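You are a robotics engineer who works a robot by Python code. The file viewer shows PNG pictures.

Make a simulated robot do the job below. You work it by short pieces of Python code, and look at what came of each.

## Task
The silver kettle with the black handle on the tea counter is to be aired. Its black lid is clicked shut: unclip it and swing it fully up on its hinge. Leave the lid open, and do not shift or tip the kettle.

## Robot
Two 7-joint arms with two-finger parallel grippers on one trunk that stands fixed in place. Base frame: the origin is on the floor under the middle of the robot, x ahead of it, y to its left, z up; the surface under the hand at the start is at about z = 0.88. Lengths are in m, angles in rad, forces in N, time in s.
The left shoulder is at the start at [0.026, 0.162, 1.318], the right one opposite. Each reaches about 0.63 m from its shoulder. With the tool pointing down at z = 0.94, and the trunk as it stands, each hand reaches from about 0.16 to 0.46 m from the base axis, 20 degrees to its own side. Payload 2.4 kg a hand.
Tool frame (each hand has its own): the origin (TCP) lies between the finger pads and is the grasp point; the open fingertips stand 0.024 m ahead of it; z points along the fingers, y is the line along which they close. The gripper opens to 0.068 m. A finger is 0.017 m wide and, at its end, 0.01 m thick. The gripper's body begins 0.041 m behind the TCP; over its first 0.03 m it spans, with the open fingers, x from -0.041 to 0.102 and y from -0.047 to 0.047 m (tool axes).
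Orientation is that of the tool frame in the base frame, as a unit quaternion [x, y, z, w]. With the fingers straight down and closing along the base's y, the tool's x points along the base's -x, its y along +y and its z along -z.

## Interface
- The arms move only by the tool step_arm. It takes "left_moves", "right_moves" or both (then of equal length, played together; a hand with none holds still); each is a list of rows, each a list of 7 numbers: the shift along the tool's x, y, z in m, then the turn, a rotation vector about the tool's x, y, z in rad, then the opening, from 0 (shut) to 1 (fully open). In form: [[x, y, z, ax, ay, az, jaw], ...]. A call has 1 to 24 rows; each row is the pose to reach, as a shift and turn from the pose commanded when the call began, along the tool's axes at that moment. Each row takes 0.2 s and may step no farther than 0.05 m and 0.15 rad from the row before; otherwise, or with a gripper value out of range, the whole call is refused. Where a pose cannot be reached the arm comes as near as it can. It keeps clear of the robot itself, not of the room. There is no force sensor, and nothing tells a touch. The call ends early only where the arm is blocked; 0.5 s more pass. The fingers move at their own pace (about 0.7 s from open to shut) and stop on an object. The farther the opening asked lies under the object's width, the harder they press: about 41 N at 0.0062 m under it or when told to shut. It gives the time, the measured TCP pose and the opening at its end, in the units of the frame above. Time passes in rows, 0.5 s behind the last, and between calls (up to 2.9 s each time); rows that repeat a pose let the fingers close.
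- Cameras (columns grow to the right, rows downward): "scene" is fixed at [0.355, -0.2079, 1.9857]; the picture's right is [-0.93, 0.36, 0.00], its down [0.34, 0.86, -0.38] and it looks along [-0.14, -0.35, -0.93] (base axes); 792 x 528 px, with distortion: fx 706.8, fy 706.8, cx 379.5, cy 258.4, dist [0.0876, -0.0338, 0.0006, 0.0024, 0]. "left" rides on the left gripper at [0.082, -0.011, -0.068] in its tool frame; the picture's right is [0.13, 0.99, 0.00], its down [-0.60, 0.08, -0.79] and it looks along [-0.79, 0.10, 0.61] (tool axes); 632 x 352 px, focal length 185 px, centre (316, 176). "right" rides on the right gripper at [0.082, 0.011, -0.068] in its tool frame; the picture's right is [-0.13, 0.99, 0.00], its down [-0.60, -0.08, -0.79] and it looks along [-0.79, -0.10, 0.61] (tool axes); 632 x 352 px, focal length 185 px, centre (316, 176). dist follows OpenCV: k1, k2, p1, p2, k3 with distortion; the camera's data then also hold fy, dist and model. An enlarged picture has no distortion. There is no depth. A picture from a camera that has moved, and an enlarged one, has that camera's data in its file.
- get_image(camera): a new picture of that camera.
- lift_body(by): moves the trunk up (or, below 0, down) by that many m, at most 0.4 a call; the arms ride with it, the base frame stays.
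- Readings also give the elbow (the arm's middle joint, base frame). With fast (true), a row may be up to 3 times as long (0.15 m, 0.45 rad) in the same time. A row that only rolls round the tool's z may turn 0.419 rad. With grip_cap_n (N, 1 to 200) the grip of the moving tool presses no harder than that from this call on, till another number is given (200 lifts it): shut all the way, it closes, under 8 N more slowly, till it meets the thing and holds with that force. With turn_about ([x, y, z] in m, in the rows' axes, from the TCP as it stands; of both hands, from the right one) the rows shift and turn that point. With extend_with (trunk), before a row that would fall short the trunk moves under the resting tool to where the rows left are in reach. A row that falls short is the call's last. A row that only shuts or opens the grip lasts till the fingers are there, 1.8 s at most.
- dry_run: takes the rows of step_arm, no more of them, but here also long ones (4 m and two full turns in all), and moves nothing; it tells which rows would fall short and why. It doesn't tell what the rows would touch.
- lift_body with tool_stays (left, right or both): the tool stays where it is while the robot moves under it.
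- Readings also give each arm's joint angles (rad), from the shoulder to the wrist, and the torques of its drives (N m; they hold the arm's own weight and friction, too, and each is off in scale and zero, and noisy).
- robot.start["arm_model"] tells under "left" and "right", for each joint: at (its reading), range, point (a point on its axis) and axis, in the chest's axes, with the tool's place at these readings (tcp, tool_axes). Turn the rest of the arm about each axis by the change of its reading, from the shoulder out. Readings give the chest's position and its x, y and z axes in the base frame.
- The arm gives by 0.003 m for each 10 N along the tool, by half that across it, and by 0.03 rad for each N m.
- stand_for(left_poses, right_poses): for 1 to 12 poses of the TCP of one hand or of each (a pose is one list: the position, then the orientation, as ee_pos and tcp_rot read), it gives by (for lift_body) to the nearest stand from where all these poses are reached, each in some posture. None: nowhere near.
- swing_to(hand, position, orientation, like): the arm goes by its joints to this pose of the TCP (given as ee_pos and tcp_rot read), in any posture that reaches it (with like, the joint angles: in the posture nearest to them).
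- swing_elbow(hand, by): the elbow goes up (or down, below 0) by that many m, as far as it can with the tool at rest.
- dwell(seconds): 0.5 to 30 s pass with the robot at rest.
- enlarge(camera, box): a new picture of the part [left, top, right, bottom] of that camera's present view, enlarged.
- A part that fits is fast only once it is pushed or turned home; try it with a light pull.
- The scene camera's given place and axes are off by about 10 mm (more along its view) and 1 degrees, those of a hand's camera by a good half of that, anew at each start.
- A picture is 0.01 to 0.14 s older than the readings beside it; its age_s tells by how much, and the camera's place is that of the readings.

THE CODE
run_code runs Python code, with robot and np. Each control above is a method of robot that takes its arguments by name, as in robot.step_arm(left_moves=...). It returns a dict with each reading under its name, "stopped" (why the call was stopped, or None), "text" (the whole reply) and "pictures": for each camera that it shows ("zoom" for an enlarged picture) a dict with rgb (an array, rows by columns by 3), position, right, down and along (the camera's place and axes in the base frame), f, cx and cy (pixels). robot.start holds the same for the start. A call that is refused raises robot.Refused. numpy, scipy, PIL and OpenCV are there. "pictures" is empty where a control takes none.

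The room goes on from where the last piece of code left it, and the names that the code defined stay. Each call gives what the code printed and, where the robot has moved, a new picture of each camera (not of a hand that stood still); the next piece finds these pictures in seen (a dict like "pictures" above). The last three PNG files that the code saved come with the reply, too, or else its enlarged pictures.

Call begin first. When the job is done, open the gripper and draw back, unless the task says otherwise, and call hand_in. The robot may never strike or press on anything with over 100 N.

Request:
begin()

```text
The code runs in /workdir/runs/start0.
t: 0.0
left_ee_pos: [0.3221, -0.0657, 1.4143]
left_tcp_rot: [-0.002, 1.0, 0.001, 0.0]
left_gripper_width: 0.0681
left_joint angles: [2.339, -0.201, -1.602, 0.665, 2.201, -2.005, 1.002]
left_joint torques: [9.36, 2.97, 2.38, -1.22, 0.09, 0.05, -0.05]
left_elbow: [0.1947, 0.0889, 1.4727]
right_ee_pos: [0.2956, -0.3463, 1.308]
right_tcp_rot: [0.0, 1.0, 0.0, 0.0]
right_gripper_width: 0.0678
right_joint angles: [-0.182, 2.073, 0.4, 1.604, 2.068, -1.7, 0.22]
right_joint torques: [3.45, 8.24, 2.84, -1.28, -0.04, 0.03, 0.03]
right_elbow: [0.0721, -0.3664, 1.4351]
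trunk travel left (down, up): [-0.531, 0.318]
chest position: [0.01, -0.003, 1.3192]
chest axes: [[0.9997, 0.0005, -0.0263], [-0.0004, 1.0, 0.0027], [0.0263, -0.0027, 0.9997]]
at 0 s; pictures: scene, right, left
```

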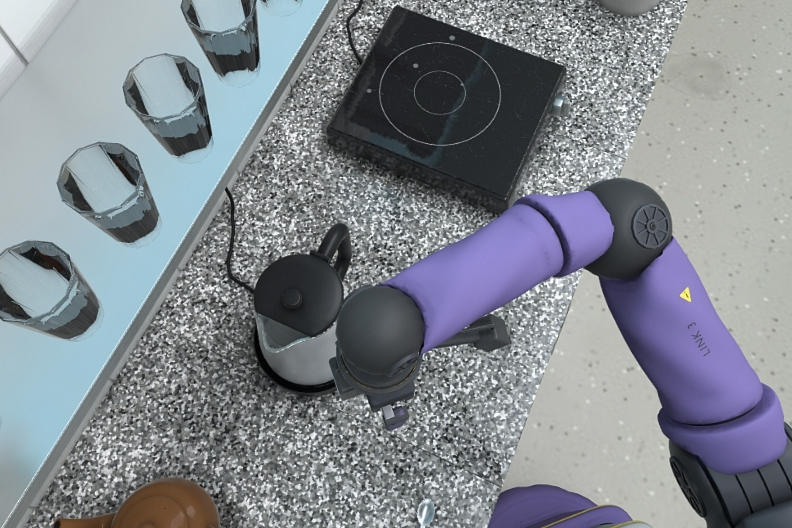

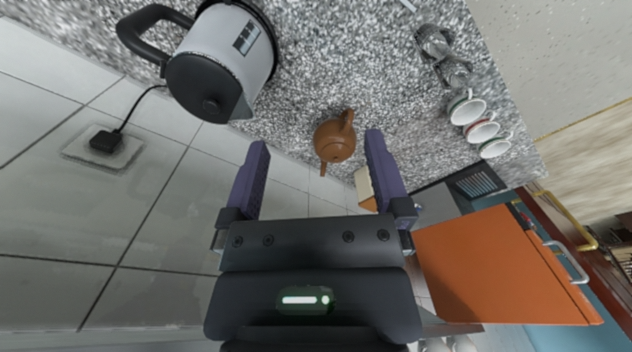

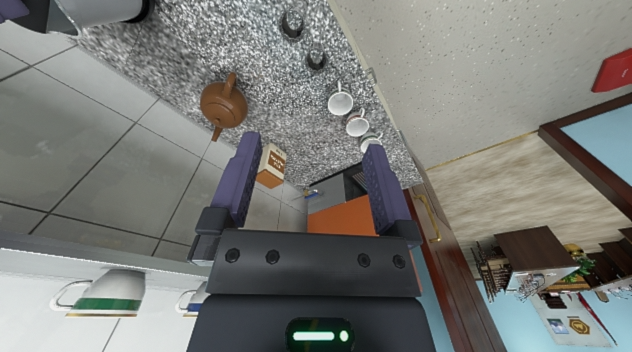

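```python
import json
s=robot.start
print(s.keys())
for k,v in s['pictures'].items():
    print(k,{a:b for a,b in v.items() if a!='rgb'})
print(s['arm_model'])
r=robot.enlarge(camera='scene',box=[210,200,410,410])
r=robot.enlarge(camera='right',box=[100,0,300,140])
```

```text
dict_keys(['stopped', 'text', 't', 'left_ee_pos', 'left_tcp_rot', 'left_gripper_width', 'left_joint angles', 'left_joint torques', 'left_elbow', 'right_ee_pos', 'right_tcp_rot', 'right_gripper_width', 'right_joint angles', 'right_joint torques', 'right_elbow', 'trunk travel left (down, up)', 'chest position', 'chest axes', 'pictures', 'arm_model'])
scene {'position': array([ 0.355 , -0.2079,  1.9857]), 'right': array([-0.9318,  0.3631,  0.    ]), 'down': array([ 0.3361,  0.8626, -0.3781]), 'along': array([-0.1373, -0.3523, -0.9258]), 'f': 706.8, 'cx': 379.5, 'cy': 258.4, 'fy': 706.8, 'dist': array([ 0.0876, -0.0338,  0.0006,  0.0024,  0.    ]), 'model': 'radial', 'age_s': 0.025}
right {'position': array([ 0.2136, -0.3344,  1.3733]), 'right': array([ 1.298e-01,  9.915e-01, -9.000e-04]), 'down': array([ 0.603 , -0.0782,  0.7939]), 'along': array([ 0.787 , -0.1037, -0.6081]), 'f': 184.7, 'cx': 316.0, 'cy': 176.0, 'age_s': 0.024}
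left {'position': array([ 0.2391, -0.0774,  1.4793]), 'right': array([-0.1331,  0.9911, -0.001 ]), 'down': array([0.6047, 0.082 , 0.7922]), 'along': array([ 0.7852,  0.1048, -0.6102]), 'f': 184.7, 'cx': 316.0, 'cy': 176.0, 'age_s': 0.018}
{'left': {'at': [2.33874, -0.20036, -1.60151, 0.66567, 2.20051, -2.00608, 1.00147], 'range': [[-1.15192, 2.96706], [-0.40143, 2.56563], [-2.56563, 2.56563], [0.03491, 2.51327], [-2.86234, 2.86234], [-2.00713, 2.00713], [-3.00197, 3.00197]], 'point': [[0.015, 0.1047, 0.0], [0.0151, 0.1658, -0.0002], [0.0655, 0.1517, 0.0489], [0.1799, 0.093, 0.1593], [0.2275, 0.0563, 0.2047], [0.2992, -0.0579, 0.2708], [0.3009, -0.0582, 0.2158]], 'axis': [[-0.0001, -1.0, 0.0027], [-0.6974, 0.002, 0.7167], [-0.7024, 0.1972, -0.684], [0.7014, 0.0281, -0.7122], [-0.4776, 0.7603, -0.4404], [-0.8407, -0.5411, -0.0224], [-0.0301, 0.0054, 0.9995]], 'slides': [False, False, False, False, False, False, False], 'tcp': [0.3042, -0.0588, 0.1049], 'tool_axes': [[-0.9995, -0.0024, -0.0301], [-0.0022, 1.0, -0.0055], [0.0301, -0.0054, -0.9995]]}, 'right': {'at': [-0.18134, 2.07275, 0.39985, 1.60448, 2.06822, -1.70047, 0.22009], 'range': [[-1.15192, 2.96706], [-0.40143, 2.56563], [-2.56563, 2.56563], [0.03491, 2.51327], [-2.86234, 2.86234], [-2.00713, 2.00713], [-3.00197, 3.00197]], 'point': [[0.015, -0.0975, 0.0005], [0.015, -0.1586, 0.0007], [0.0211, -0.2215, 0.0348], [0.0607, -0.3631, 0.1191], [0.1318, -0.3705, 0.1427], [0.2765, -0.338, 0.1663], [0.2781, -0.3382, 0.1113]], 'axis': [[-0.0001, -1.0, 0.0027], [-0.9843, 0.0006, 0.1766], [0.0849, -0.8754, 0.476], [-0.2405, 0.4456, 0.8623], [0.9635, 0.217, 0.1566], [0.2179, -0.9759, 0.0117], [0.0295, -0.0054, -0.9995]], 'slides': [False, False, False, False, False, False, False], 'tcp': [0.2814, -0.3388, 0.0003], 'tool_axes':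 [[-0.9996, 0.0002, -0.0295], [0.0003, 1.0, -0.0054], [0.0295, -0.0054, -0.9995]]}}
at 0 s; pictures: 002_zoom.png, 003_zoom.png
```

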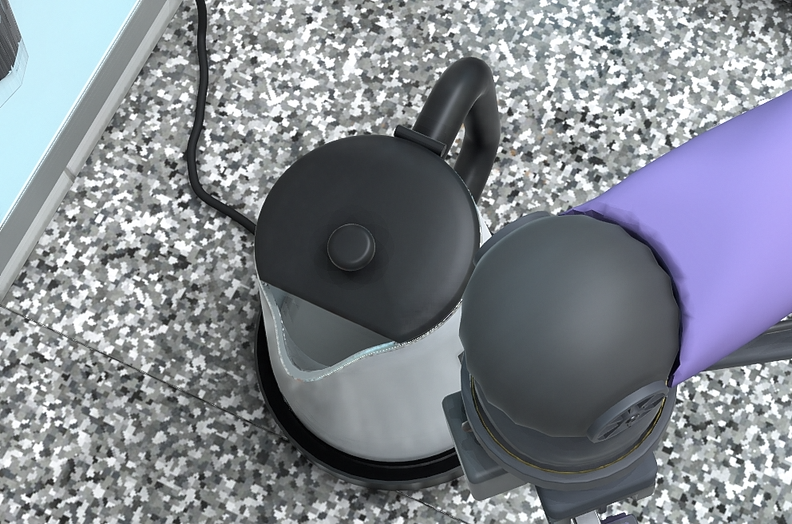

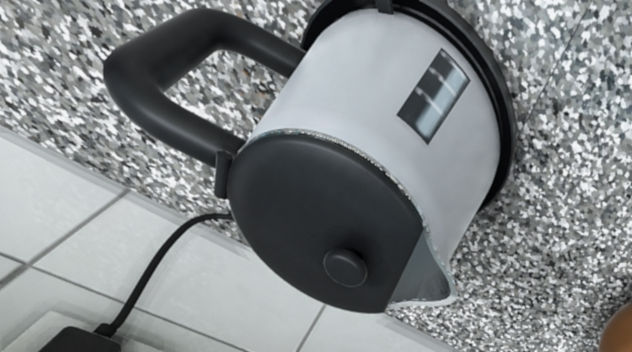

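```python
import cv2
from scipy.spatial.transform import Rotation as R
np.set_printoptions(precision=4,suppress=True)
def ray(c,u,v):
    if 'dist' in c and c['dist'] is not None:
        K=np.array([[c['f'],0,c['cx']],[0,c.get('fy',c['f']),c['cy']],[0,0,1]])
        p=cv2.undistortPoints(np.array([[[u,v]]],float),K,np.array(c['dist']))[0,0]
    else:
        p=((u-c['cx'])/c['f'],(v-c['cy'])/c['f'])
    d=np.array(c['along'])+p[0]*np.array(c['right'])+p[1]*np.array(c['down'])
    return np.array(c['position']),d/np.linalg.norm(d)
def tri(*rs):
    A=np.zeros((3,3));b=np.zeros(3)
    for o,d in rs:
        M=np.eye(3)-np.outer(d,d);A+=M;b+=M@o
    p=np.linalg.solve(A,b)
    return p,[round(float(np.linalg.norm(np.cross(p-o,d))),4) for o,d in rs]
def atz(r,z):
    o,d=r;return o+d*(z-o[2])/d[2]
def proj(c,P):
    q=np.array(P)-c['position'];x=q@c['right']/(q@c['along']);y=q@c['down']/(q@c['along'])
    if 'dist' in c and c['dist'] is not None:
        k1,k2,p1,p2,k3=c['dist'];r2=x*x+y*y;f=1+k1*r2+k2*r2*r2
        x,y=x*f+2*p1*x*y+p2*(r2+2*x*x),y*f+p1*(r2+2*y*y)+2*p2*x*y
    return np.array([c['cx']+c['f']*x,c['cy']+c['f']*y])
zs=robot.enlarge(camera='scene',box=[210,200,410,410])['pictures']['zoom']
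zr=robot.enlarge(camera='right',box=[100,0,300,140])['pictures']['zoom']
print({a:b for a,b in zs.items() if a!='rgb'})
print('knob',tri(ray(zs,351,246),ray(zr,343,268)))
print('hinge',tri(ray(zs,420,139),ray(zr,221,174)))
print('spout',tri(ray(zs,303,377),ray(zr,453,299)))
print('lidcornerA',tri(ray(zs,259,277),ray(zr,385,312)))
print('lidcornerB',tri(ray(zs,402,343),ray(zr,423,224)))
print('handle',tri(ray(zs,470,70),ray(zr,122,70)))
S=robot.start['pictures']
print('teapot',tri(ray(S['left'],222,112),ray(S['right'],335,157)))
for uv in [(0,528),(228,185),(345,0)]:
    print(uv,[atz(ray(S['scene'],*uv),z) for z in (1.3,1.4,1.5)])
for uv in [(500,490),(685,0),(228,188),(430,510)]:
    print(uv,atz(ray(S['scene'],*uv),0.88))
```

```text
{'position': array([ 0.355 , -0.2079,  1.9857]), 'right': array([-0.9318,  0.3631,  0.    ]), 'down': array([ 0.3361,  0.8626, -0.3781]), 'along': array([-0.1373, -0.3523, -0.9258]), 'f': 1769.3, 'cx': 569.2, 'cy': 145.9, 'age_s': 0.025}
knob (array([ 0.3543, -0.5262,  1.1084]), [0.0047, 0.0047])
hinge (array([ 0.3004, -0.5812,  1.0818]), [0.0057, 0.0057])
spout (array([ 0.399 , -0.4748,  1.089 ]), [0.0037, 0.0037])
lidcornerA (array([ 0.4056, -0.5349,  1.084 ]), [0.0061, 0.0061])
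lidcornerB (array([ 0.3454, -0.4741,  1.0852]), [0.0041, 0.0041])
handle (array([ 0.2553, -0.634 ,  1.0322]), [0.0054, 0.0054])
teapot (array([ 0.6118, -0.3256,  0.9858]), [0.0124, 0.0124])
(0, 528) [array([ 0.6604, -0.351 ,  1.3   ]), array([ 0.6159, -0.3301,  1.4   ]), array([ 0.5713, -0.3093,  1.5   ])]
(228, 185) [array([ 0.3759, -0.6094,  1.3   ]), array([ 0.3729, -0.5508,  1.4   ]), array([ 0.3698, -0.4923,  1.5   ])]
(345, 0) [array([ 0.1693, -0.8008,  1.3   ]), array([ 0.1964, -0.7143,  1.4   ]), array([ 0.2235, -0.6278,  1.5   ])]
(500, 490) [ 0.1597 -0.2207  0.88  ]
(685, 0) [-0.5529 -0.9171  0.88  ]
(228, 188) [ 0.3904 -0.8496  0.88  ]
(430, 510) [ 0.2667 -0.2322  0.88  ]
at 0 s; pictures: 004_zoom.png, 005_zoom.png
```

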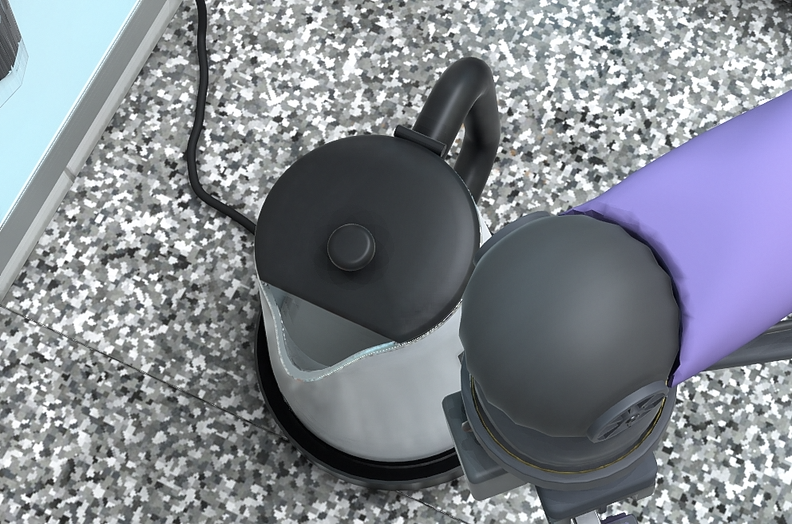

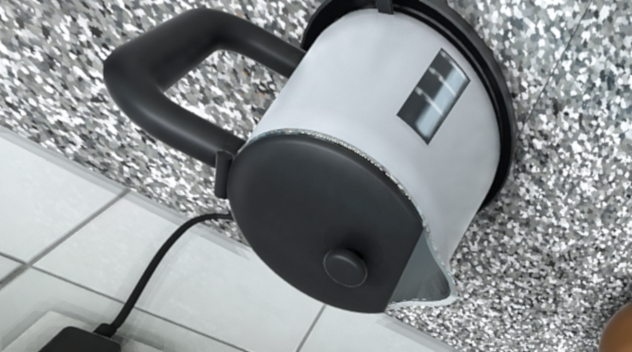

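```python
from PIL import Image
from scipy.spatial.transform import Slerp
up=np.array([0,0,1.])
last=robot.start
cmd={'p':np.array(last['right_ee_pos']),'R':R.from_quat(last['right_tcp_rot']),'jaw':1.0}
def rows_for(poses,p0=None,R0=None):
    p0=cmd['p'] if p0 is None else p0;R0=cmd['R'] if R0 is None else R0
    return [[*map(float,R0.inv().apply(p-p0)),*map(float,(R0.inv()*Q).as_rotvec()),float(j)] for p,Q,j in poses]
def show(r):
    print('t',r['t'],'stopped',r['stopped'],'pos',np.array(r['right_ee_pos']),'w',r['right_gripper_width'])
    e=np.array(r['right_ee_pos'])-cmd['p'];er=(R.from_quat(r['right_tcp_rot'])*cmd['R'].inv()).as_rotvec()
    print(' err',e,er,'\n q',r['right_joint angles'],'tau',r['right_joint torques'],'elbow',r['right_elbow'])
def play(poses,verbose=True,**kw):
    global last
    for i in range(0,len(poses),24):
        ch=poses[i:i+24]
        r=robot.step_arm(right_moves=rows_for(ch),**kw);last=r
        cmd['p'],cmd['R'],cmd['jaw']=np.array(ch[-1][0]),ch[-1][1],ch[-1][2]
        if r['stopped']:
            print(r['text']);break
    if verbose: show(r)
    return r
def line(p,Q,jaw=None,ds=0.025,da=0.1):
    jaw=cmd['jaw'] if jaw is None else jaw
    p=np.array(p,float)
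    dr=(cmd['R'].inv()*Q).as_rotvec()
    n=int(max(1,np.ceil(np.linalg.norm(p-cmd['p'])/ds),np.ceil(np.linalg.norm(dr)/da)))
    return [(cmd['p']+(p-cmd['p'])*k/n,cmd['R']*R.from_rotvec(dr*k/n),jaw) for k in range(1,n+1)]
def go(p,Q,jaw=None,ds=0.025,da=0.1,**kw):
    return play(line(p,Q,jaw,ds,da),**kw)
def dry(poses):
    print(robot.dry_run(right_moves=rows_for(poses))['text'])
def sync():
    cmd['p']=np.array(last['right_ee_pos']);cmd['R']=R.from_quat(last['right_tcp_rot'])
def ori(yaw_deg,tilt_deg=0):
    # yaw: heading of the tool's -x when pointing down; tilt: fingers lean toward that heading
    return R.from_euler('z',yaw_deg,degrees=True)*R.from_euler('y',-tilt_deg,degrees=True)*R.from_quat([0,1,0,0])
print(ori(-45,30).as_matrix())
P=line([0.275,-0.445,1.21],ori(-45,0))
dry(P)
```

```text
[[-0.6124  0.7071  0.3536]
 [ 0.6124  0.7071 -0.3536]
 [-0.5    -0.     -0.866 ]]
every row is in reach
at 0 s; pictures: scene
```

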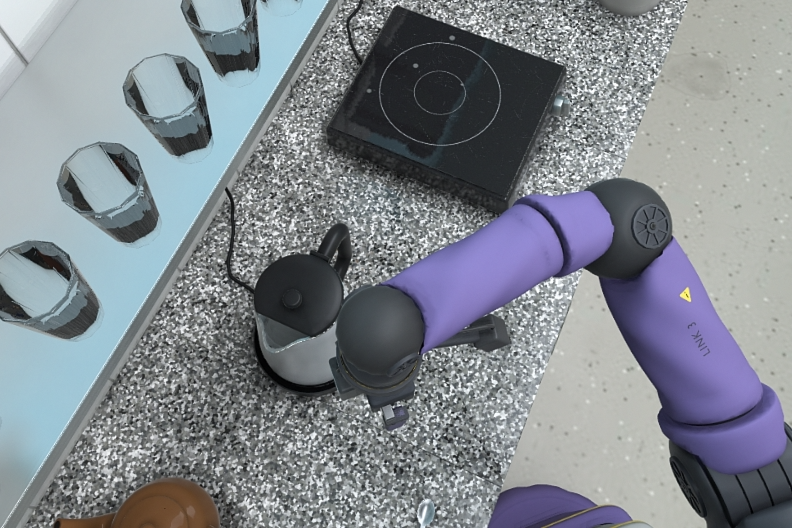

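```python
r=play(P)
V={}
V['a']=robot.get_image(camera='right')['pictures']['right']
u=proj(V['a'],[0.335,-0.545,1.09]);print(u)
def zoomat(P,w=160,cam='right',c=None):
    c=c or robot.get_image(camera=cam)['pictures'][cam]
    H,W=c['rgb'].shape[:2]
    u=proj(c,P);h=w*H/W
    l=int(np.clip(u[0]-w/2,0,W-w));t=int(np.clip(u[1]-h/2,0,H-h))
    return robot.enlarge(camera=cam,box=[l,t,int(l+w),int(t+h)])['pictures']['zoom']
V['az']=zoomat([0.335,-0.545,1.09],180)
```

```text
t 2.2 stopped None pos [ 0.2763 -0.4454  1.2093] w 0.0678
 err [ 0.0013 -0.0004 -0.0007] [-0.0011  0.0026 -0.0031] 
 q [-0.042, 1.778, 0.068, 1.47, 1.773, -1.592, 0.703] tau [3.15, 11.44, 3.23, -0.78, 0.03, 0.05, -0.01] elbow [0.0531, -0.3946, 1.3686]
[306.3353 159.5747]
at 2 s; pictures: scene, right, 011_zoom.png
```

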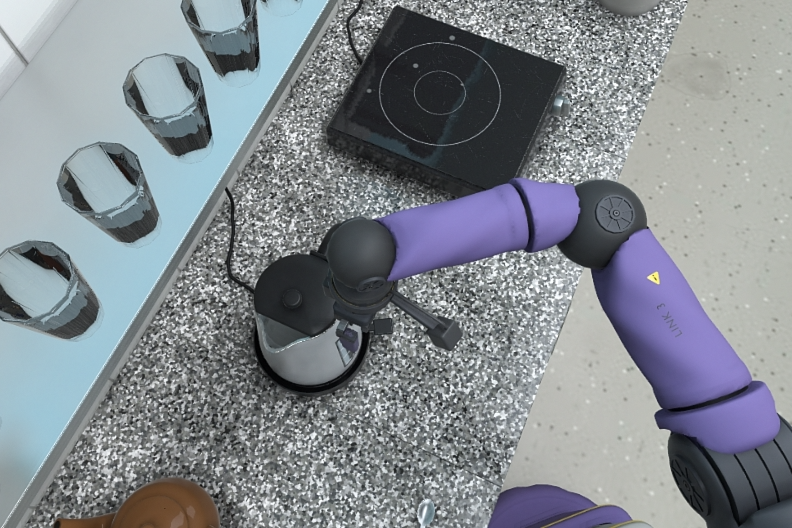

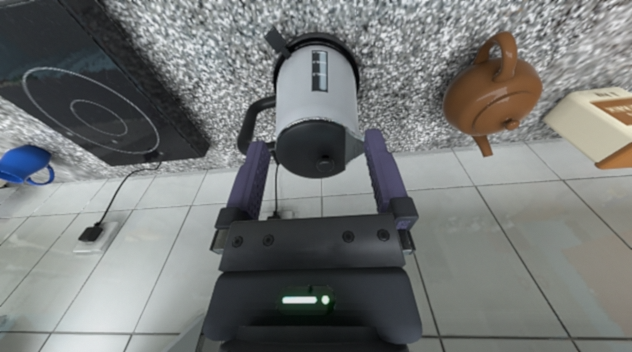

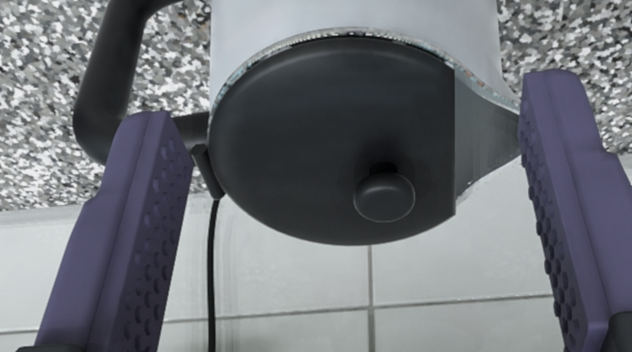

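```python
P=line([0.262,-0.450,1.125],ori(-45,45))
print(robot.dry_run(right_moves=rows_for(P))['text'])
r=play(P)
V['b']=robot.get_image(camera='right')['pictures']['right']
V['bz']=zoomat([0.335,-0.545,1.09],160)
V['bk']=zoomat([0.354,-0.526,1.095],60)
```

```text
every row is in reach
t 5.0 stopped None pos [ 0.2608 -0.4481  1.1274] w 0.0678
 err [-0.0012  0.0019  0.0024] [ 0.0017  0.0019 -0.0054] 
 q [0.55, 1.946, -1.145, 2.18, 0.478, -0.829, 1.829] tau [1.87, 8.93, 2.83, -0.2, -0.26, -0.09, 0.03] elbow [0.0008, -0.3938, 1.3811]
at 5 s; pictures: scene, right, 017_zoom.png, 019_zoom.png
```

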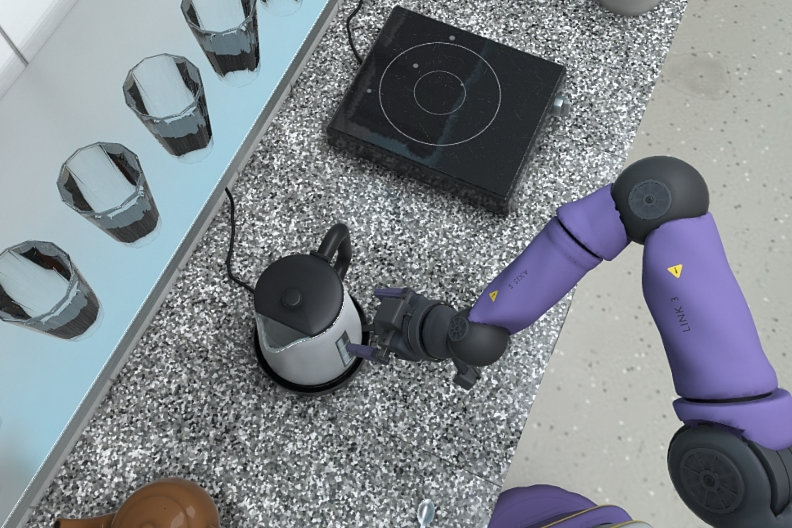

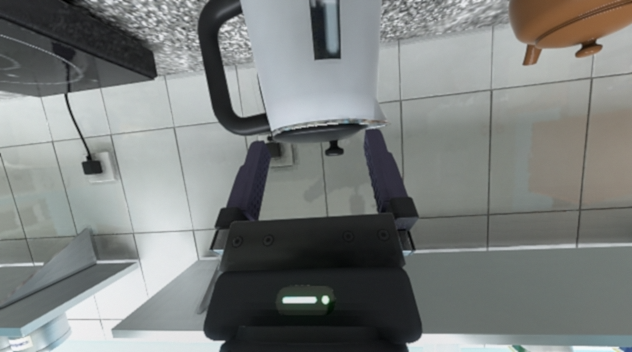

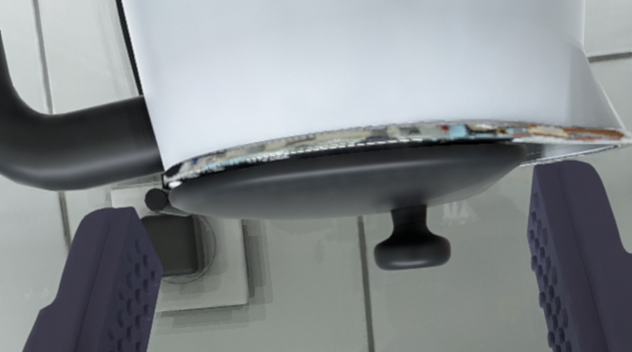

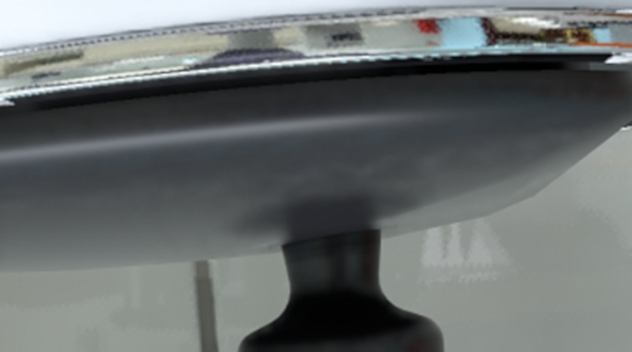

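```python
V['bk']=zoomat([0.352,-0.53,1.115],64)
V['bh']=zoomat([0.30,-0.585,1.09],64)
print('knob top',tri(ray(V['az'],384.5,199),ray(V['bz'],413,266),ray(zr,342,270)))
print('knob top ab',tri(ray(V['az'],384.5,199),ray(V['bz'],413,266)))
print('hinge near',tri(ray(V['az'],199,149),ray(V['bz'],157,199),ray(zr,224,152)))
print('hinge near ab',tri(ray(V['az'],199,149),ray(V['bz'],157,199)))
print('hinge far',tri(ray(V['az'],217,195),ray(zr,220,196)))
print('cornerB',tri(ray(V['az'],454,68),ray(zr,423,224)))
print('cornerA',tri(ray(V['az'],455,214),ray(zr,385,312)))
```

```text
knob top (array([ 0.348 , -0.5162,  1.1178]), [0.0027, 0.0023, 0.0036])
knob top ab (array([ 0.3438, -0.514 ,  1.1183]), [0.0008, 0.0008])
hinge near (array([ 0.2882, -0.5567,  1.0932]), [0.0014, 0.0009, 0.0022])
hinge near ab (array([ 0.2869, -0.5563,  1.0935]), [0.0002, 0.0002])
hinge far (array([ 0.3117, -0.5849,  1.0848]), [0.0027, 0.0027])
cornerB (array([ 0.3542, -0.4793,  1.0678]), [0.0012, 0.0012])
cornerA (array([ 0.4138, -0.5381,  1.0729]), [0.0022, 0.0022])
at 5 s; pictures: 022_zoom.png, 024_zoom.png
```

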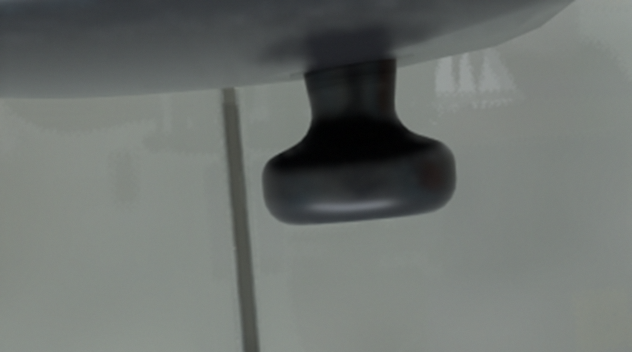

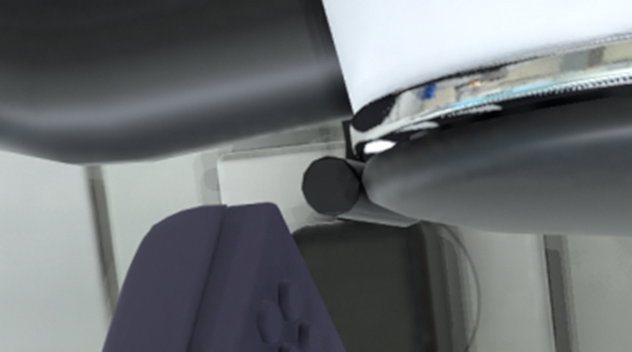

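```python
def frame(yaw):
    h=np.array([np.cos(np.radians(yaw)),np.sin(np.radians(yaw)),0]);a=np.cross(up,h);return h,a
yaw=-44
h,a=frame(yaw)
Hc=np.array([0.296,-0.566,1.0935]);K=np.array([0.3438,-0.514,1.1138])
print('check', np.cross(h,a))
def arcpose(th,tilt,back=0.0,d=0.016):
    Q=ori(yaw,tilt);p=K-Q.apply([0,0,d])-back*h
    T=R.from_rotvec(h*np.radians(th))
    return Hc+T.apply(p-Hc),T*Q
print(arcpose(90,50)[0])
for tilt in (40,50,58):
    P=[(*arcpose(0,tilt,0.05),1)]+[(*arcpose(th,tilt),1) for th in range(0,121,10)]
    print(tilt);dry(P)
    print(robot.stand_for(right_poses=[[*map(float,p),*map(float,Q.as_quat())] for p,Q,_ in P[2:]])['text'])
```

```text
check [0. 0. 1.]
[ 0.2647 -0.5783  1.1641]
40
right hand would fall short: row 12, 13, 14 (row 12: the arm is stretched; short by 0.015 m and 0.175 rad; the last pose is in reach with the trunk moved by -0.15 m; with extend_with the robot looks for a place from which the rows are in reach)
by: None
50
right hand would fall short: row 14 (row 14: the arm is stretched; short by 0.014 m and 0.175 rad; the last pose is in reach with the trunk moved by -0.15 m; with extend_with the robot looks for a place from which the rows are in reach)
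by: -0.1
58
every row is in reach
by: -0.2
at 5 s; pictures: scene
```

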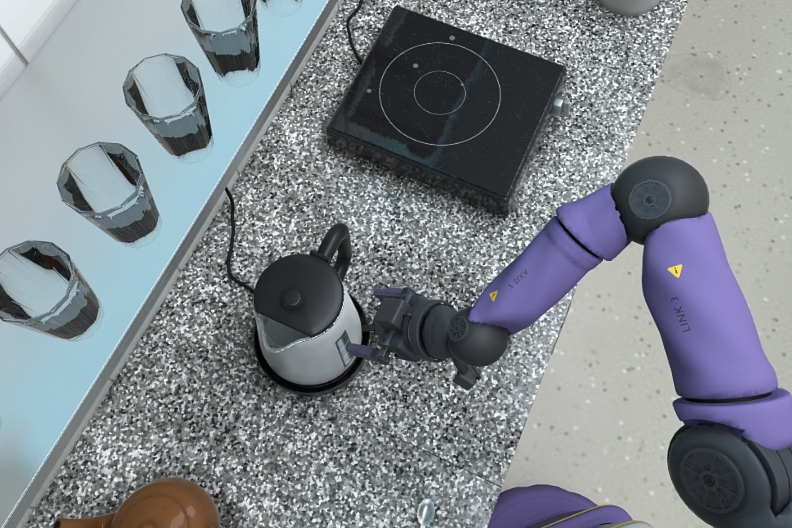

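```python
VS=[]
def grab(name,P=(0.322,-0.54,1.10),w=150):
    g=robot.get_image(camera='right');c=g['pictures']['right']
    z=zoomat(P,w,c=c)
    V[name]=c;V[name+'z']=z
    VS.append(name)
    Image.fromarray(z['rgb']).save(f'{name}z.png')
    return z
p,Q=arcpose(0,58,0.10)
go(p+[0,0,0.01],Q);grab('c')
play([(*arcpose(th,58,0.10),1) for th in range(5,51,5)]);grab('d')
play([(*arcpose(th,58,0.10),1) for th in range(55,106,5)]);grab('e')
```

```text
t 6.0 stopped None pos [ 0.2613 -0.4328  1.134 ] w 0.0678
 err [-0.0008  0.0023  0.0017] [-0.0016  0.0017 -0.002 ] 
 q [0.6, 1.899, -1.293, 2.304, 0.042, -1.049, 2.101] tau [1.44, 7.35, 2.67, -0.16, -0.42, -0.24, 0.03] elbow [0.0007, -0.3976, 1.3698]
t 8.5 stopped None pos [ 0.2278 -0.467   1.1673] w 0.0678
 err [-0.0015  0.0021  0.0012] [0.0031 0.0002 0.003 ] 
 q [1.552, 2.311, -1.972, 2.103, -0.449, -0.143, 2.817] tau [-0.82, 0.28, 3.11, 0.39, -0.02, -0.12, 0.01] elbow [-0.1206, -0.3543, 1.312]
t 11.1 stopped None pos [ 0.1797 -0.5172  1.1555] w 0.0678
 err [-0.0014  0.0018  0.0012] [ 0.0006  0.001  -0.0026] 
 q [2.03, 2.443, -2.285, 1.566, 0.466, 0.702, 2.475] tau [-1.41, -3.68, 3.51, 1.17, 0.2, 0.45, 0.03] elbow [-0.1242, -0.3308, 1.2261]
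at 11 s; pictures: scene, right, cz.png, dz.png, ez.png
```

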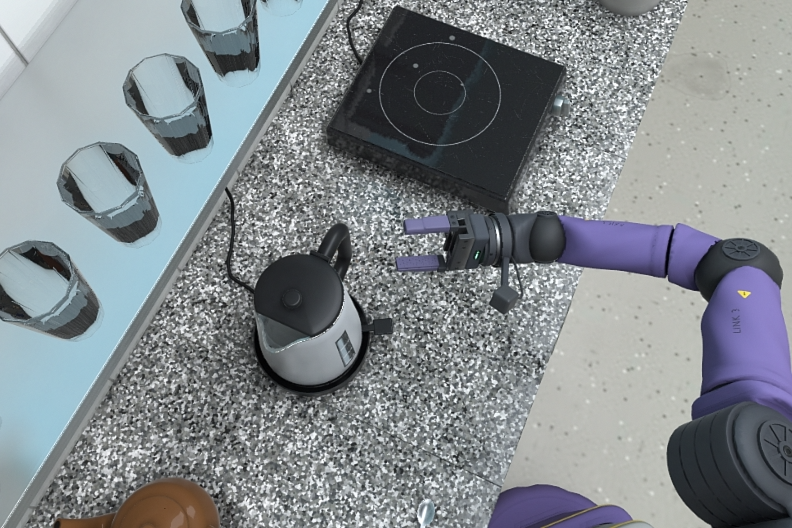

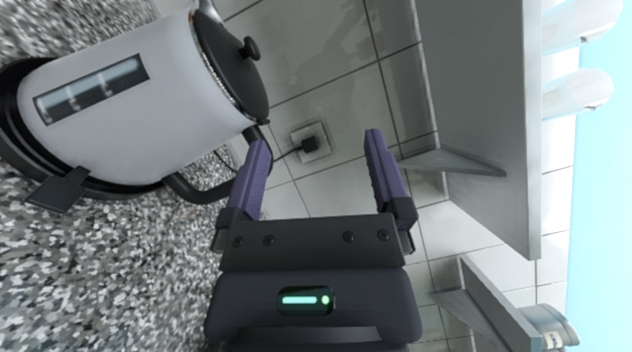

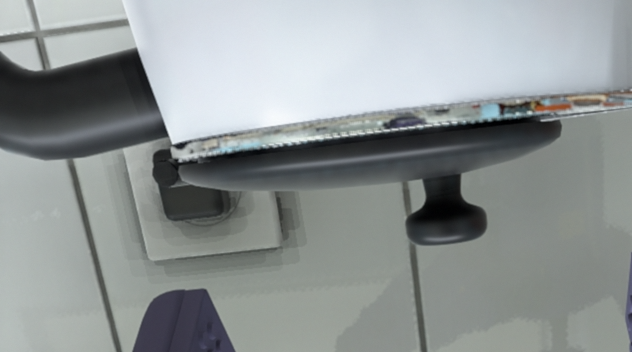

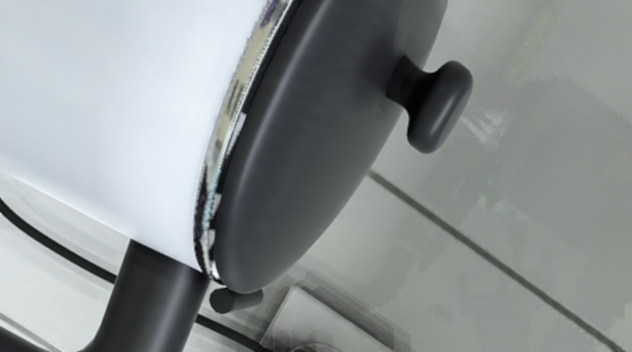

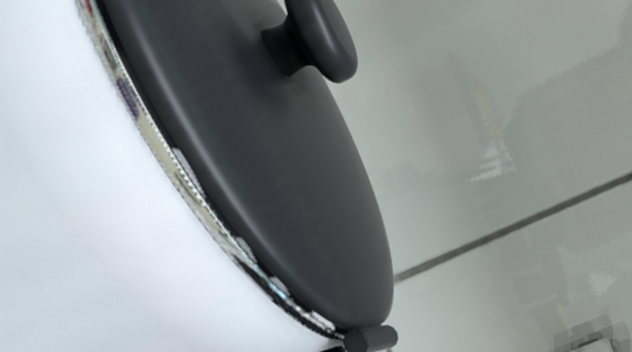

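```python
grab('e',P=(0.322,-0.54,1.105),w=220)
play([(*arcpose(th,58,0.10),1) for th in range(100,-1,-5)])
go([0.285,-0.455,1.17],ori(-44,30))
go([0.295,-0.50,1.185],ori(-44,-0));grab('f',w=200)
go([0.335,-0.47,1.18],ori(-75,10));grab('g',w=200)
```

```text
t 15.7 stopped None pos [ 0.2624 -0.4342  1.1232] w 0.0678
 err [0.0003 0.0009 0.0009] [0.0027 0.0029 0.0001] 
 q [1.393, 1.894, -1.946, 2.283, 0.065, -1.056, 1.826] tau [0.83, 2.62, 3.08, 0.55, -0.42, -0.11, 0.01] elbow [-0.0264, -0.396, 1.3219]
t 17.0 stopped None pos [ 0.2839 -0.4529  1.1707] w 0.0678
 err [-0.0011  0.0021  0.0007] [ 0.0012 -0.0045  0.0049] 
 q [1.428, 1.801, -1.445, 1.958, 1.148, -1.216, 1.016] tau [1.77, 2.6, 3.31, 0.02, -0.3, 0.23, 0.05] elbow [-0.0042, -0.403, 1.325]
t 19.3 stopped None pos [ 0.2951 -0.4978  1.1857] w 0.0678
 err [0.0001 0.0022 0.0007] [-0.0015 -0.0037  0.0036] 
 q [1.522, 1.393, -1.295, 1.051, 1.454, -1.735, 0.412] tau [3.47, 1.49, 2.73, 0.26, -0.01, 0.04, 0.02] elbow [0.0941, -0.3929, 1.3209]
t 21.1 stopped None pos [ 0.3341 -0.4675  1.1803] w 0.0678
 err [-0.0009  0.0025  0.0003] [ 0.0017 -0.0008  0.0032] 
 q [1.471, 1.335, -1.285, 1.248, 1.326, -1.651, 1.19] tau [4.36, 1.95, 3.02, 0.12, -0.06, 0.09, -0.01] elbow [0.1035, -0.3891, 1.317]
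at 21 s; pictures: scene, right, ez.png, fz.png, gz.png
```

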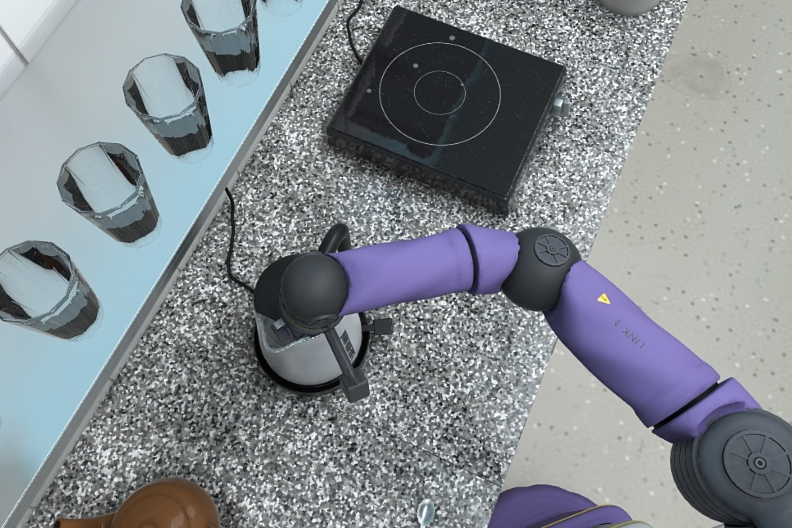

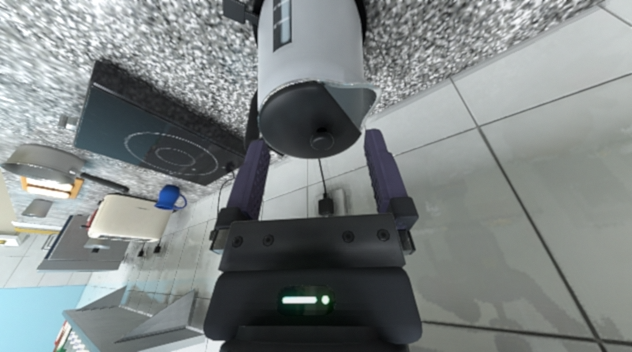

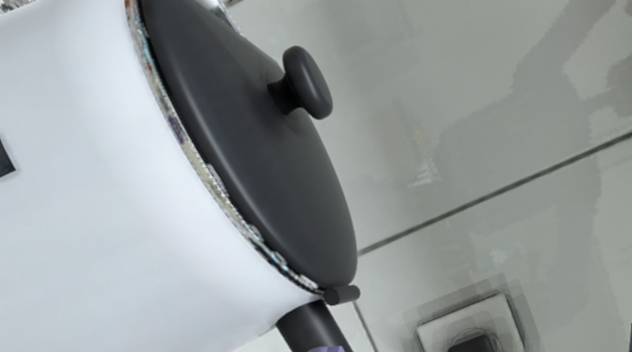

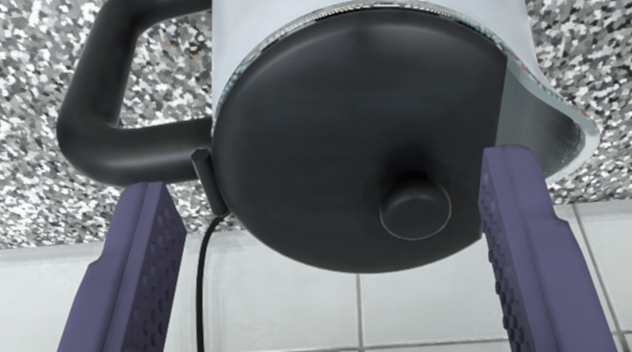

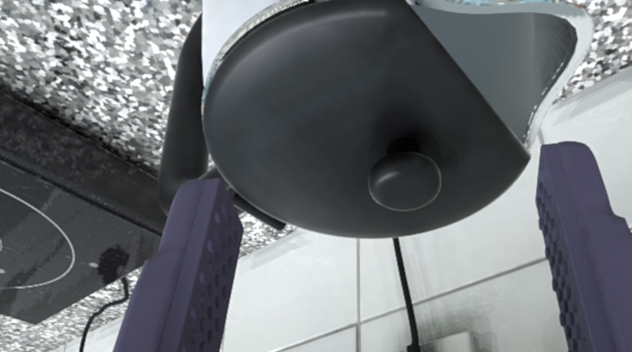

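```python
from scipy.optimize import least_squares
V['zr']=zr
obs={'K':{'zr':(345,267),'az':(384.5,197),'bk':(360,181),'cz':(447,224),'dz':(441,107),'ez':(308,82),'fz':(416,210),'gz':(405,181)},
'Hn':{'az':(199,149),'bh':(331,186),'cz':(166,174),'dz':(222,300),'ez':(332,296),'fz':(201,154),'zr':(224,153)},
'Hf':{'az':(217,195),'dz':(254,296),'ez':(353,293),'fz':(221,211),'gz':(281,224),'zr':(222,196)},
'cB':{'az':(454,68),'fz':(507,55),'zr':(423,224),'gz':(404,2)},
'cA':{'az':(455,214),'gz':(530,157),'zr':(385,312)}}
def camM(c): return np.array([c['right'],c['down'],c['along']]).T
def corr(c,x):
    M=camM(c);M2=M@R.from_rotvec(x[3:6]).as_matrix()
    d=dict(c);d['position']=c['position']+M@x[:3];d['right'],d['down'],d['along']=M2.T;return d
names=list(obs)
def res(x,pr=True):
    out=[]
    for i,n in enumerate(names):
        P=x[6+3*i:9+3*i]
        for v,uv in obs[n].items():
            c=corr(V[v],x);dist=(P-c['position'])@c['along']
            out+=list((proj(c,P)-uv)/c['f']*dist/0.0007)
    if pr: out+=list(x[:3]/0.005)+list(x[3:6]/0.01)
    return np.array(out)
x0=np.concatenate([np.zeros(6)]+[tri(*[ray(V[v],*uv) for v,uv in obs[n].items()])[0] for n in names])
print('rms0',np.sqrt(np.mean(res(x0,False)**2))*0.7)
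sol=least_squares(res,x0,loss='soft_l1');X=sol.x
print('rms',np.sqrt(np.mean(res(X,False)**2))*0.7,X[:6])
C=np.linalg.inv(sol.jac.T@sol.jac);sd=np.sqrt(np.diag(C));print(sd[:6])
PT={n:X[6+3*i:9+3*i] for i,n in enumerate(names)}
for i,n in enumerate(names):print(n,x0[6+3*i:9+3*i],PT[n],sd[6+3*i:9+3*i])
print(res(X,False).round(1))
for A,B in (('Hn','Hf'),('cB','cA')):
    d=PT[B]-PT[A];print(np.degrees(np.arctan2(d[1],d[0])),np.linalg.norm(d))
d=PT['K']-(PT['Hn']+PT['Hf'])/2;print(np.degrees(np.arctan2(d[1],d[0]))-90,d)
# fingertips check in view g
pt=np.array(last['right_ee_pos']);Rt=R.from_quat(last['right_tcp_rot'])
for sy in (-1,1):
    for sx in (1,-1):
        P=pt+Rt.apply([sx*0.0085,sy*0.034,0.024]);print(sx,sy,proj(V['gz'],P),proj(corr(V['gz'],X),P))
```

```text
rms0 2.347328649537198
rms 0.5917288363001879 [ 0.0017 -0.0025 -0.0133 -0.0231 -0.0032  0.0061]
[0.0011 0.0012 0.0016 0.0059 0.0055 0.003 ]
K [ 0.3484 -0.519   1.1152] [ 0.3499 -0.5179  1.1161] [0.0006 0.0006 0.0005]
Hn [ 0.2879 -0.5596  1.0939] [ 0.2868 -0.5608  1.0928] [0.0005 0.0008 0.0005]
Hf [ 0.3075 -0.5799  1.0932] [ 0.3068 -0.5821  1.0933] [0.0006 0.0011 0.0007]
cB [ 0.3423 -0.4716  1.0901] [ 0.3426 -0.4688  1.0914] [0.001  0.0011 0.0019]
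cA [ 0.3931 -0.5197  1.0992] [ 0.3996 -0.5255  1.0956] [0.0016 0.0019 0.002 ]
[ 1.2  0.2 -0.5  1.2 -0.3 -0.1  0.3  0.4 -1.  -0.3  0.3  0.3  0.7 -0.5
 -0.5  0.2  0.1  0.5 -0.4  0.   0.3  0.5 -0.6  0.  -0.   0.2  1.  -0.9
 -0.3  0.2  0.7  0.5 -0.4 -0.4  2.1 -0.7  0.3 -0.5  0.4 -0.7 -3.5 -0.9
 -1.5  2.  -0.2 -0.4  0.6  1.1 -0.5 -1.3  0.   0.4  0.2 -0.   0.  -0.6]
-46.766310342327486 0.029272085924270688
-44.841804264539654 0.08052001409725684
-44.73322418995401 [0.0531 0.0536 0.0231]
1 -1 [214.319  175.0987] [224.6828 185.4003]
-1 -1 [241.5259 232.7494] [249.1261 235.694 ]
1 1 [559.1886 139.6944] [534.2649 152.7089]
-1 1 [550.7614 204.3845] [529.2602 208.9244]
at 21 s; pictures: none, as the robot has not moved
```

```python
ft=[((0.0085,-0.0339,0.024),(221,179)),((-0.0085,-0.0339,0.024),(244,228)),((0.0085,0.0339,0.024),(541,145)),((-0.0085,0.0339,0.024),(536,198))]
ptg,Rtg=pt.copy(),Rt
def res2(x):
    out=list(res(x));c=corr(V['gz'],x)
    for q,uv in ft:
        P=ptg+Rtg.apply(q);dist=(P-c['position'])@c['along']
        out+=list((proj(c,P)-uv)/c['f']*dist/0.0007)
    return np.array(out)
sol=least_squares(res2,X,loss='soft_l1');X=sol.x
print('rms',np.sqrt(np.mean(res(X,False)**2))*0.7,X[:6],res2(X)[-8:])
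PT={n:X[6+3*i:9+3*i] for i,n in enumerate(names)};print(PT)
for A,B in (('Hn','Hf'),('cB','cA')):
    d=PT[B]-PT[A];print(np.degrees(np.arctan2(d[1],d[0])),np.linalg.norm(d))
d=PT['K']-(PT['Hn']+PT['Hf'])/2;print(np.degrees(np.arctan2(d[1],d[0]))-90,d,np.linalg.norm(d))
yaw=-45;h,a=frame(yaw);K=PT['K'].copy();Hc=(PT['Hn']+PT['Hf'])/2
go([0.285,-0.455,1.17],ori(-45,30))
p,Q=arcpose(0,58,0.06)
go(p+[0,0,0.025],Q)
ref=robot.enlarge(camera='scene',box=[225,210,405,400])['pictures']['zoom']
Image.fromarray(ref['rgb']).save('ref.png')
grab('h',w=200)
```

```text
rms 0.6773688728030256 [ 0.0022 -0.0001 -0.0101 -0.0111 -0.0079  0.0047] [ 0.4372  0.0221  1.2499  1.2402 -0.8245  0.0356 -0.9691  1.9658]
{'K': array([ 0.3493, -0.5184,  1.1161]), 'Hn': array([ 0.2864, -0.5608,  1.0931]), 'Hf': array([ 0.3065, -0.5819,  1.0932]), 'cB': array([ 0.3425, -0.47  ,  1.0912]), 'cA': array([ 0.3983, -0.5258,  1.0954])}
-46.51858529418273 0.029100160215481306
-44.98677359488062 0.07896846456568724
-44.924371405446635 [0.0528 0.053  0.023 ] 0.07825055985056215
t 22.9 stopped None pos [ 0.2851 -0.4531  1.171 ] w 0.0678
 err [0.0001 0.0019 0.001 ] [ 0.0015  0.0015 -0.0029] 
 q [1.377, 1.792, -1.395, 1.958, 1.15, -1.23, 1.047] tau [1.72, 2.05, 3.35, -0.3, -0.29, 0.14, 0.03] elbow [0.0011, -0.4008, 1.327]
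t 24.3 stopped None pos [ 0.2964 -0.4647  1.1495] w 0.0678
 err [-0.0008  0.0017 -0.0001] [ 0.001   0.0013 -0.0029] 
 q [1.321, 1.829, -1.688, 2.126, 0.297, -1.0, 1.663] tau [1.54, 2.46, 3.42, -0.08, -0.4, -0.06, 0.06] elbow [-0.0067, -0.3974, 1.3234]
at 24 s; pictures: scene, right, ref.png, hz.png
```

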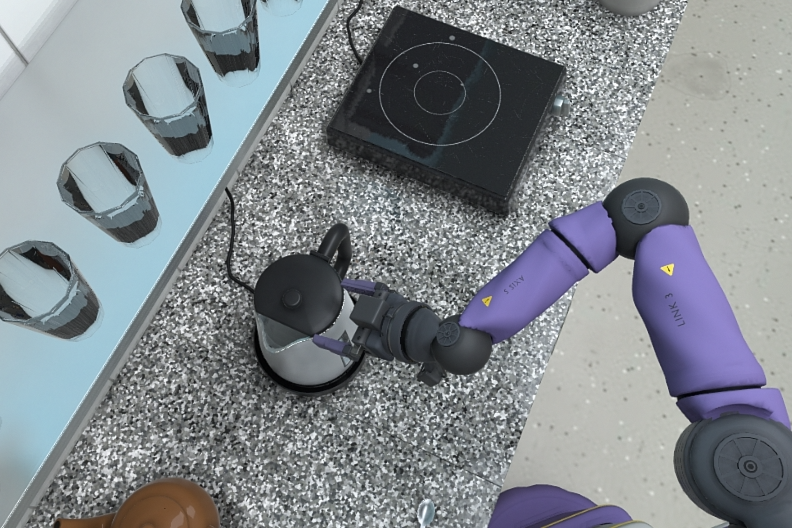

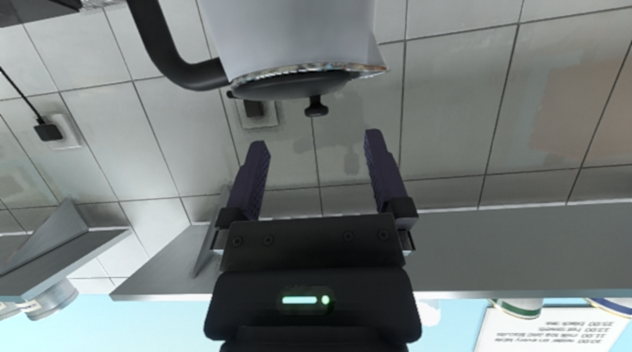

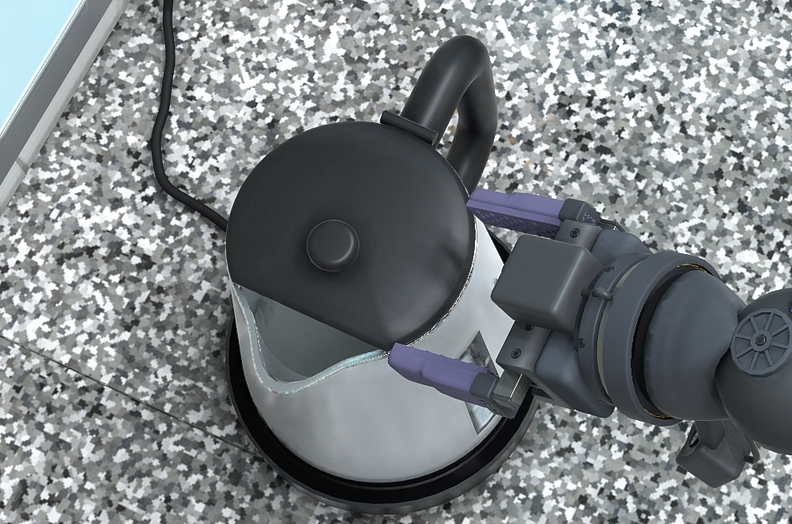

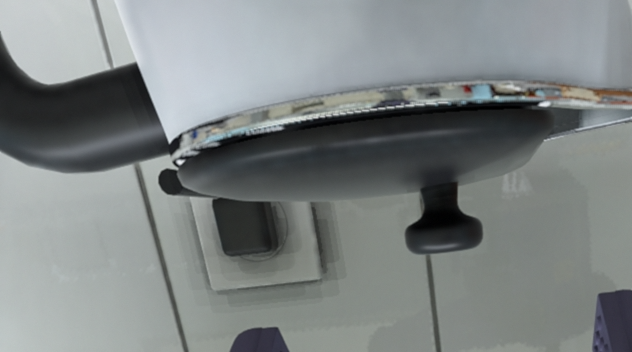

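```python
print('pred',proj(corr(V['hz'],X),K),proj(corr(V['hz'],X),PT['Hn']))
cmd['p']=cmd['p']+np.array([-0.0006,0.0019,0.0009])
p,Q=arcpose(0,58,0.0,d=0.015)
go(p+[0,0,0.025]-0.02*h,Q,jaw=0.6,ds=0.015)
go(p+[0,0,0.012],Q,jaw=0.6,ds=0.008)
z=grab('i',P=K,w=160)
print('pred',proj(corr(z,X),K),proj(corr(z,X),PT['Hn']))
def sc(name='sc'):
    z=robot.enlarge(camera='scene',box=[225,210,405,400])['pictures']['zoom'];Image.fromarray(z['rgb']).save(name+'.png');return z
sc()
```

```text
pred [444.4361 229.8083] [169.8415 177.2226]
t 25.3 stopped None pos [ 0.3261 -0.4948  1.1501] w 0.0412
 err [-0.      0.0005  0.001 ] [ 0.0017  0.0029 -0.0033] 
 q [1.321, 1.726, -1.651, 1.895, 0.374, -0.888, 1.576] tau [2.14, 3.66, 3.39, -0.29, -0.5, 0.09, 0.06] elbow [0.0173, -0.4029, 1.3139]
t 26.5 stopped None pos [ 0.3398 -0.5086  1.1349] w 0.0412
 err [-0.0005  0.0008 -0.0012] [ 0.0001  0.0016 -0.0013] 
 q [1.3, 1.651, -1.669, 1.759, 0.36, -0.817, 1.595] tau [2.79, 3.95, 3.5, -0.05, -0.38, 0.05, 0.03] elbow [0.029, -0.4043, 1.3085]
pred [311.6089 183.3442] [-199.3106   99.5406]
at 26 s; pictures: scene, right, iz.png, sc.png
```

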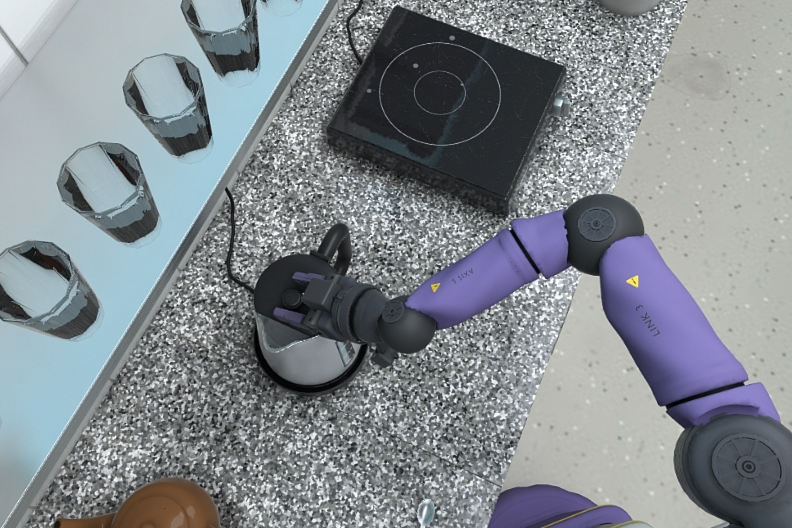

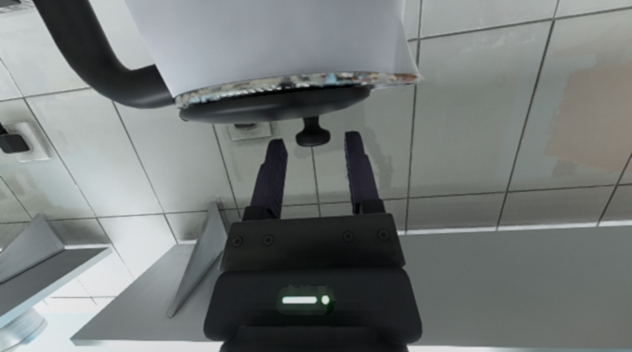

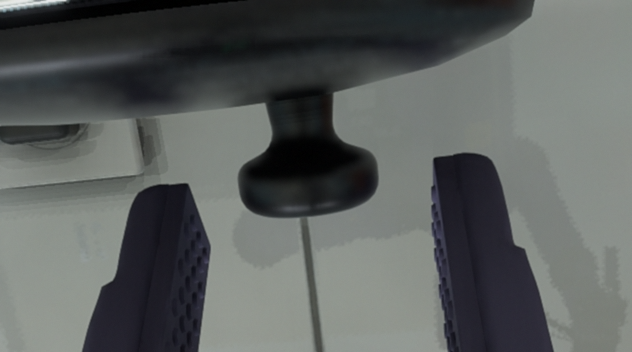

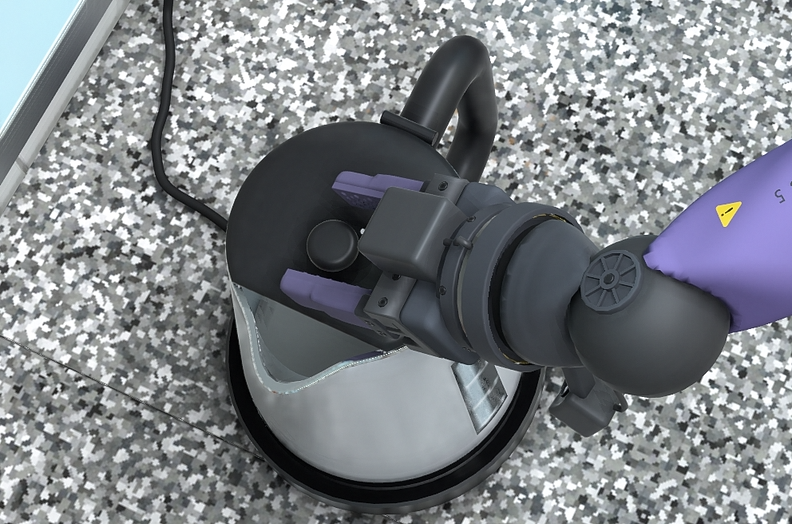

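```python
go(cmd['p']+[0,0,-0.0085]-0.0004*a,cmd['R'],jaw=0.5,ds=0.004)
z=grab('j',P=K,w=160)
print('pred',proj(corr(z,X),K))
def tool_of(P):
    return R.from_quat(last['right_tcp_rot']).inv().apply(P-np.array(last['right_ee_pos']))
print('knob in tool',tool_of(K))
sc()
```

```text
t 28.1 stopped None pos [ 0.3405 -0.5097  1.1276] w 0.0339
 err [0.0005 0.     0.    ] [-0.0009 -0.0058 -0.0047] 
 q [1.285, 1.639, -1.686, 1.742, 0.318, -0.799, 1.646] tau [2.46, 3.67, 3.3, 0.04, -0.45, 0.02, 0.06] elbow [0.0348, -0.4027, 1.311]
pred [308.5663 180.9025]
knob in tool [0.0033 0.     0.0166]
at 28 s; pictures: scene, right, jz.png, sc.png
```

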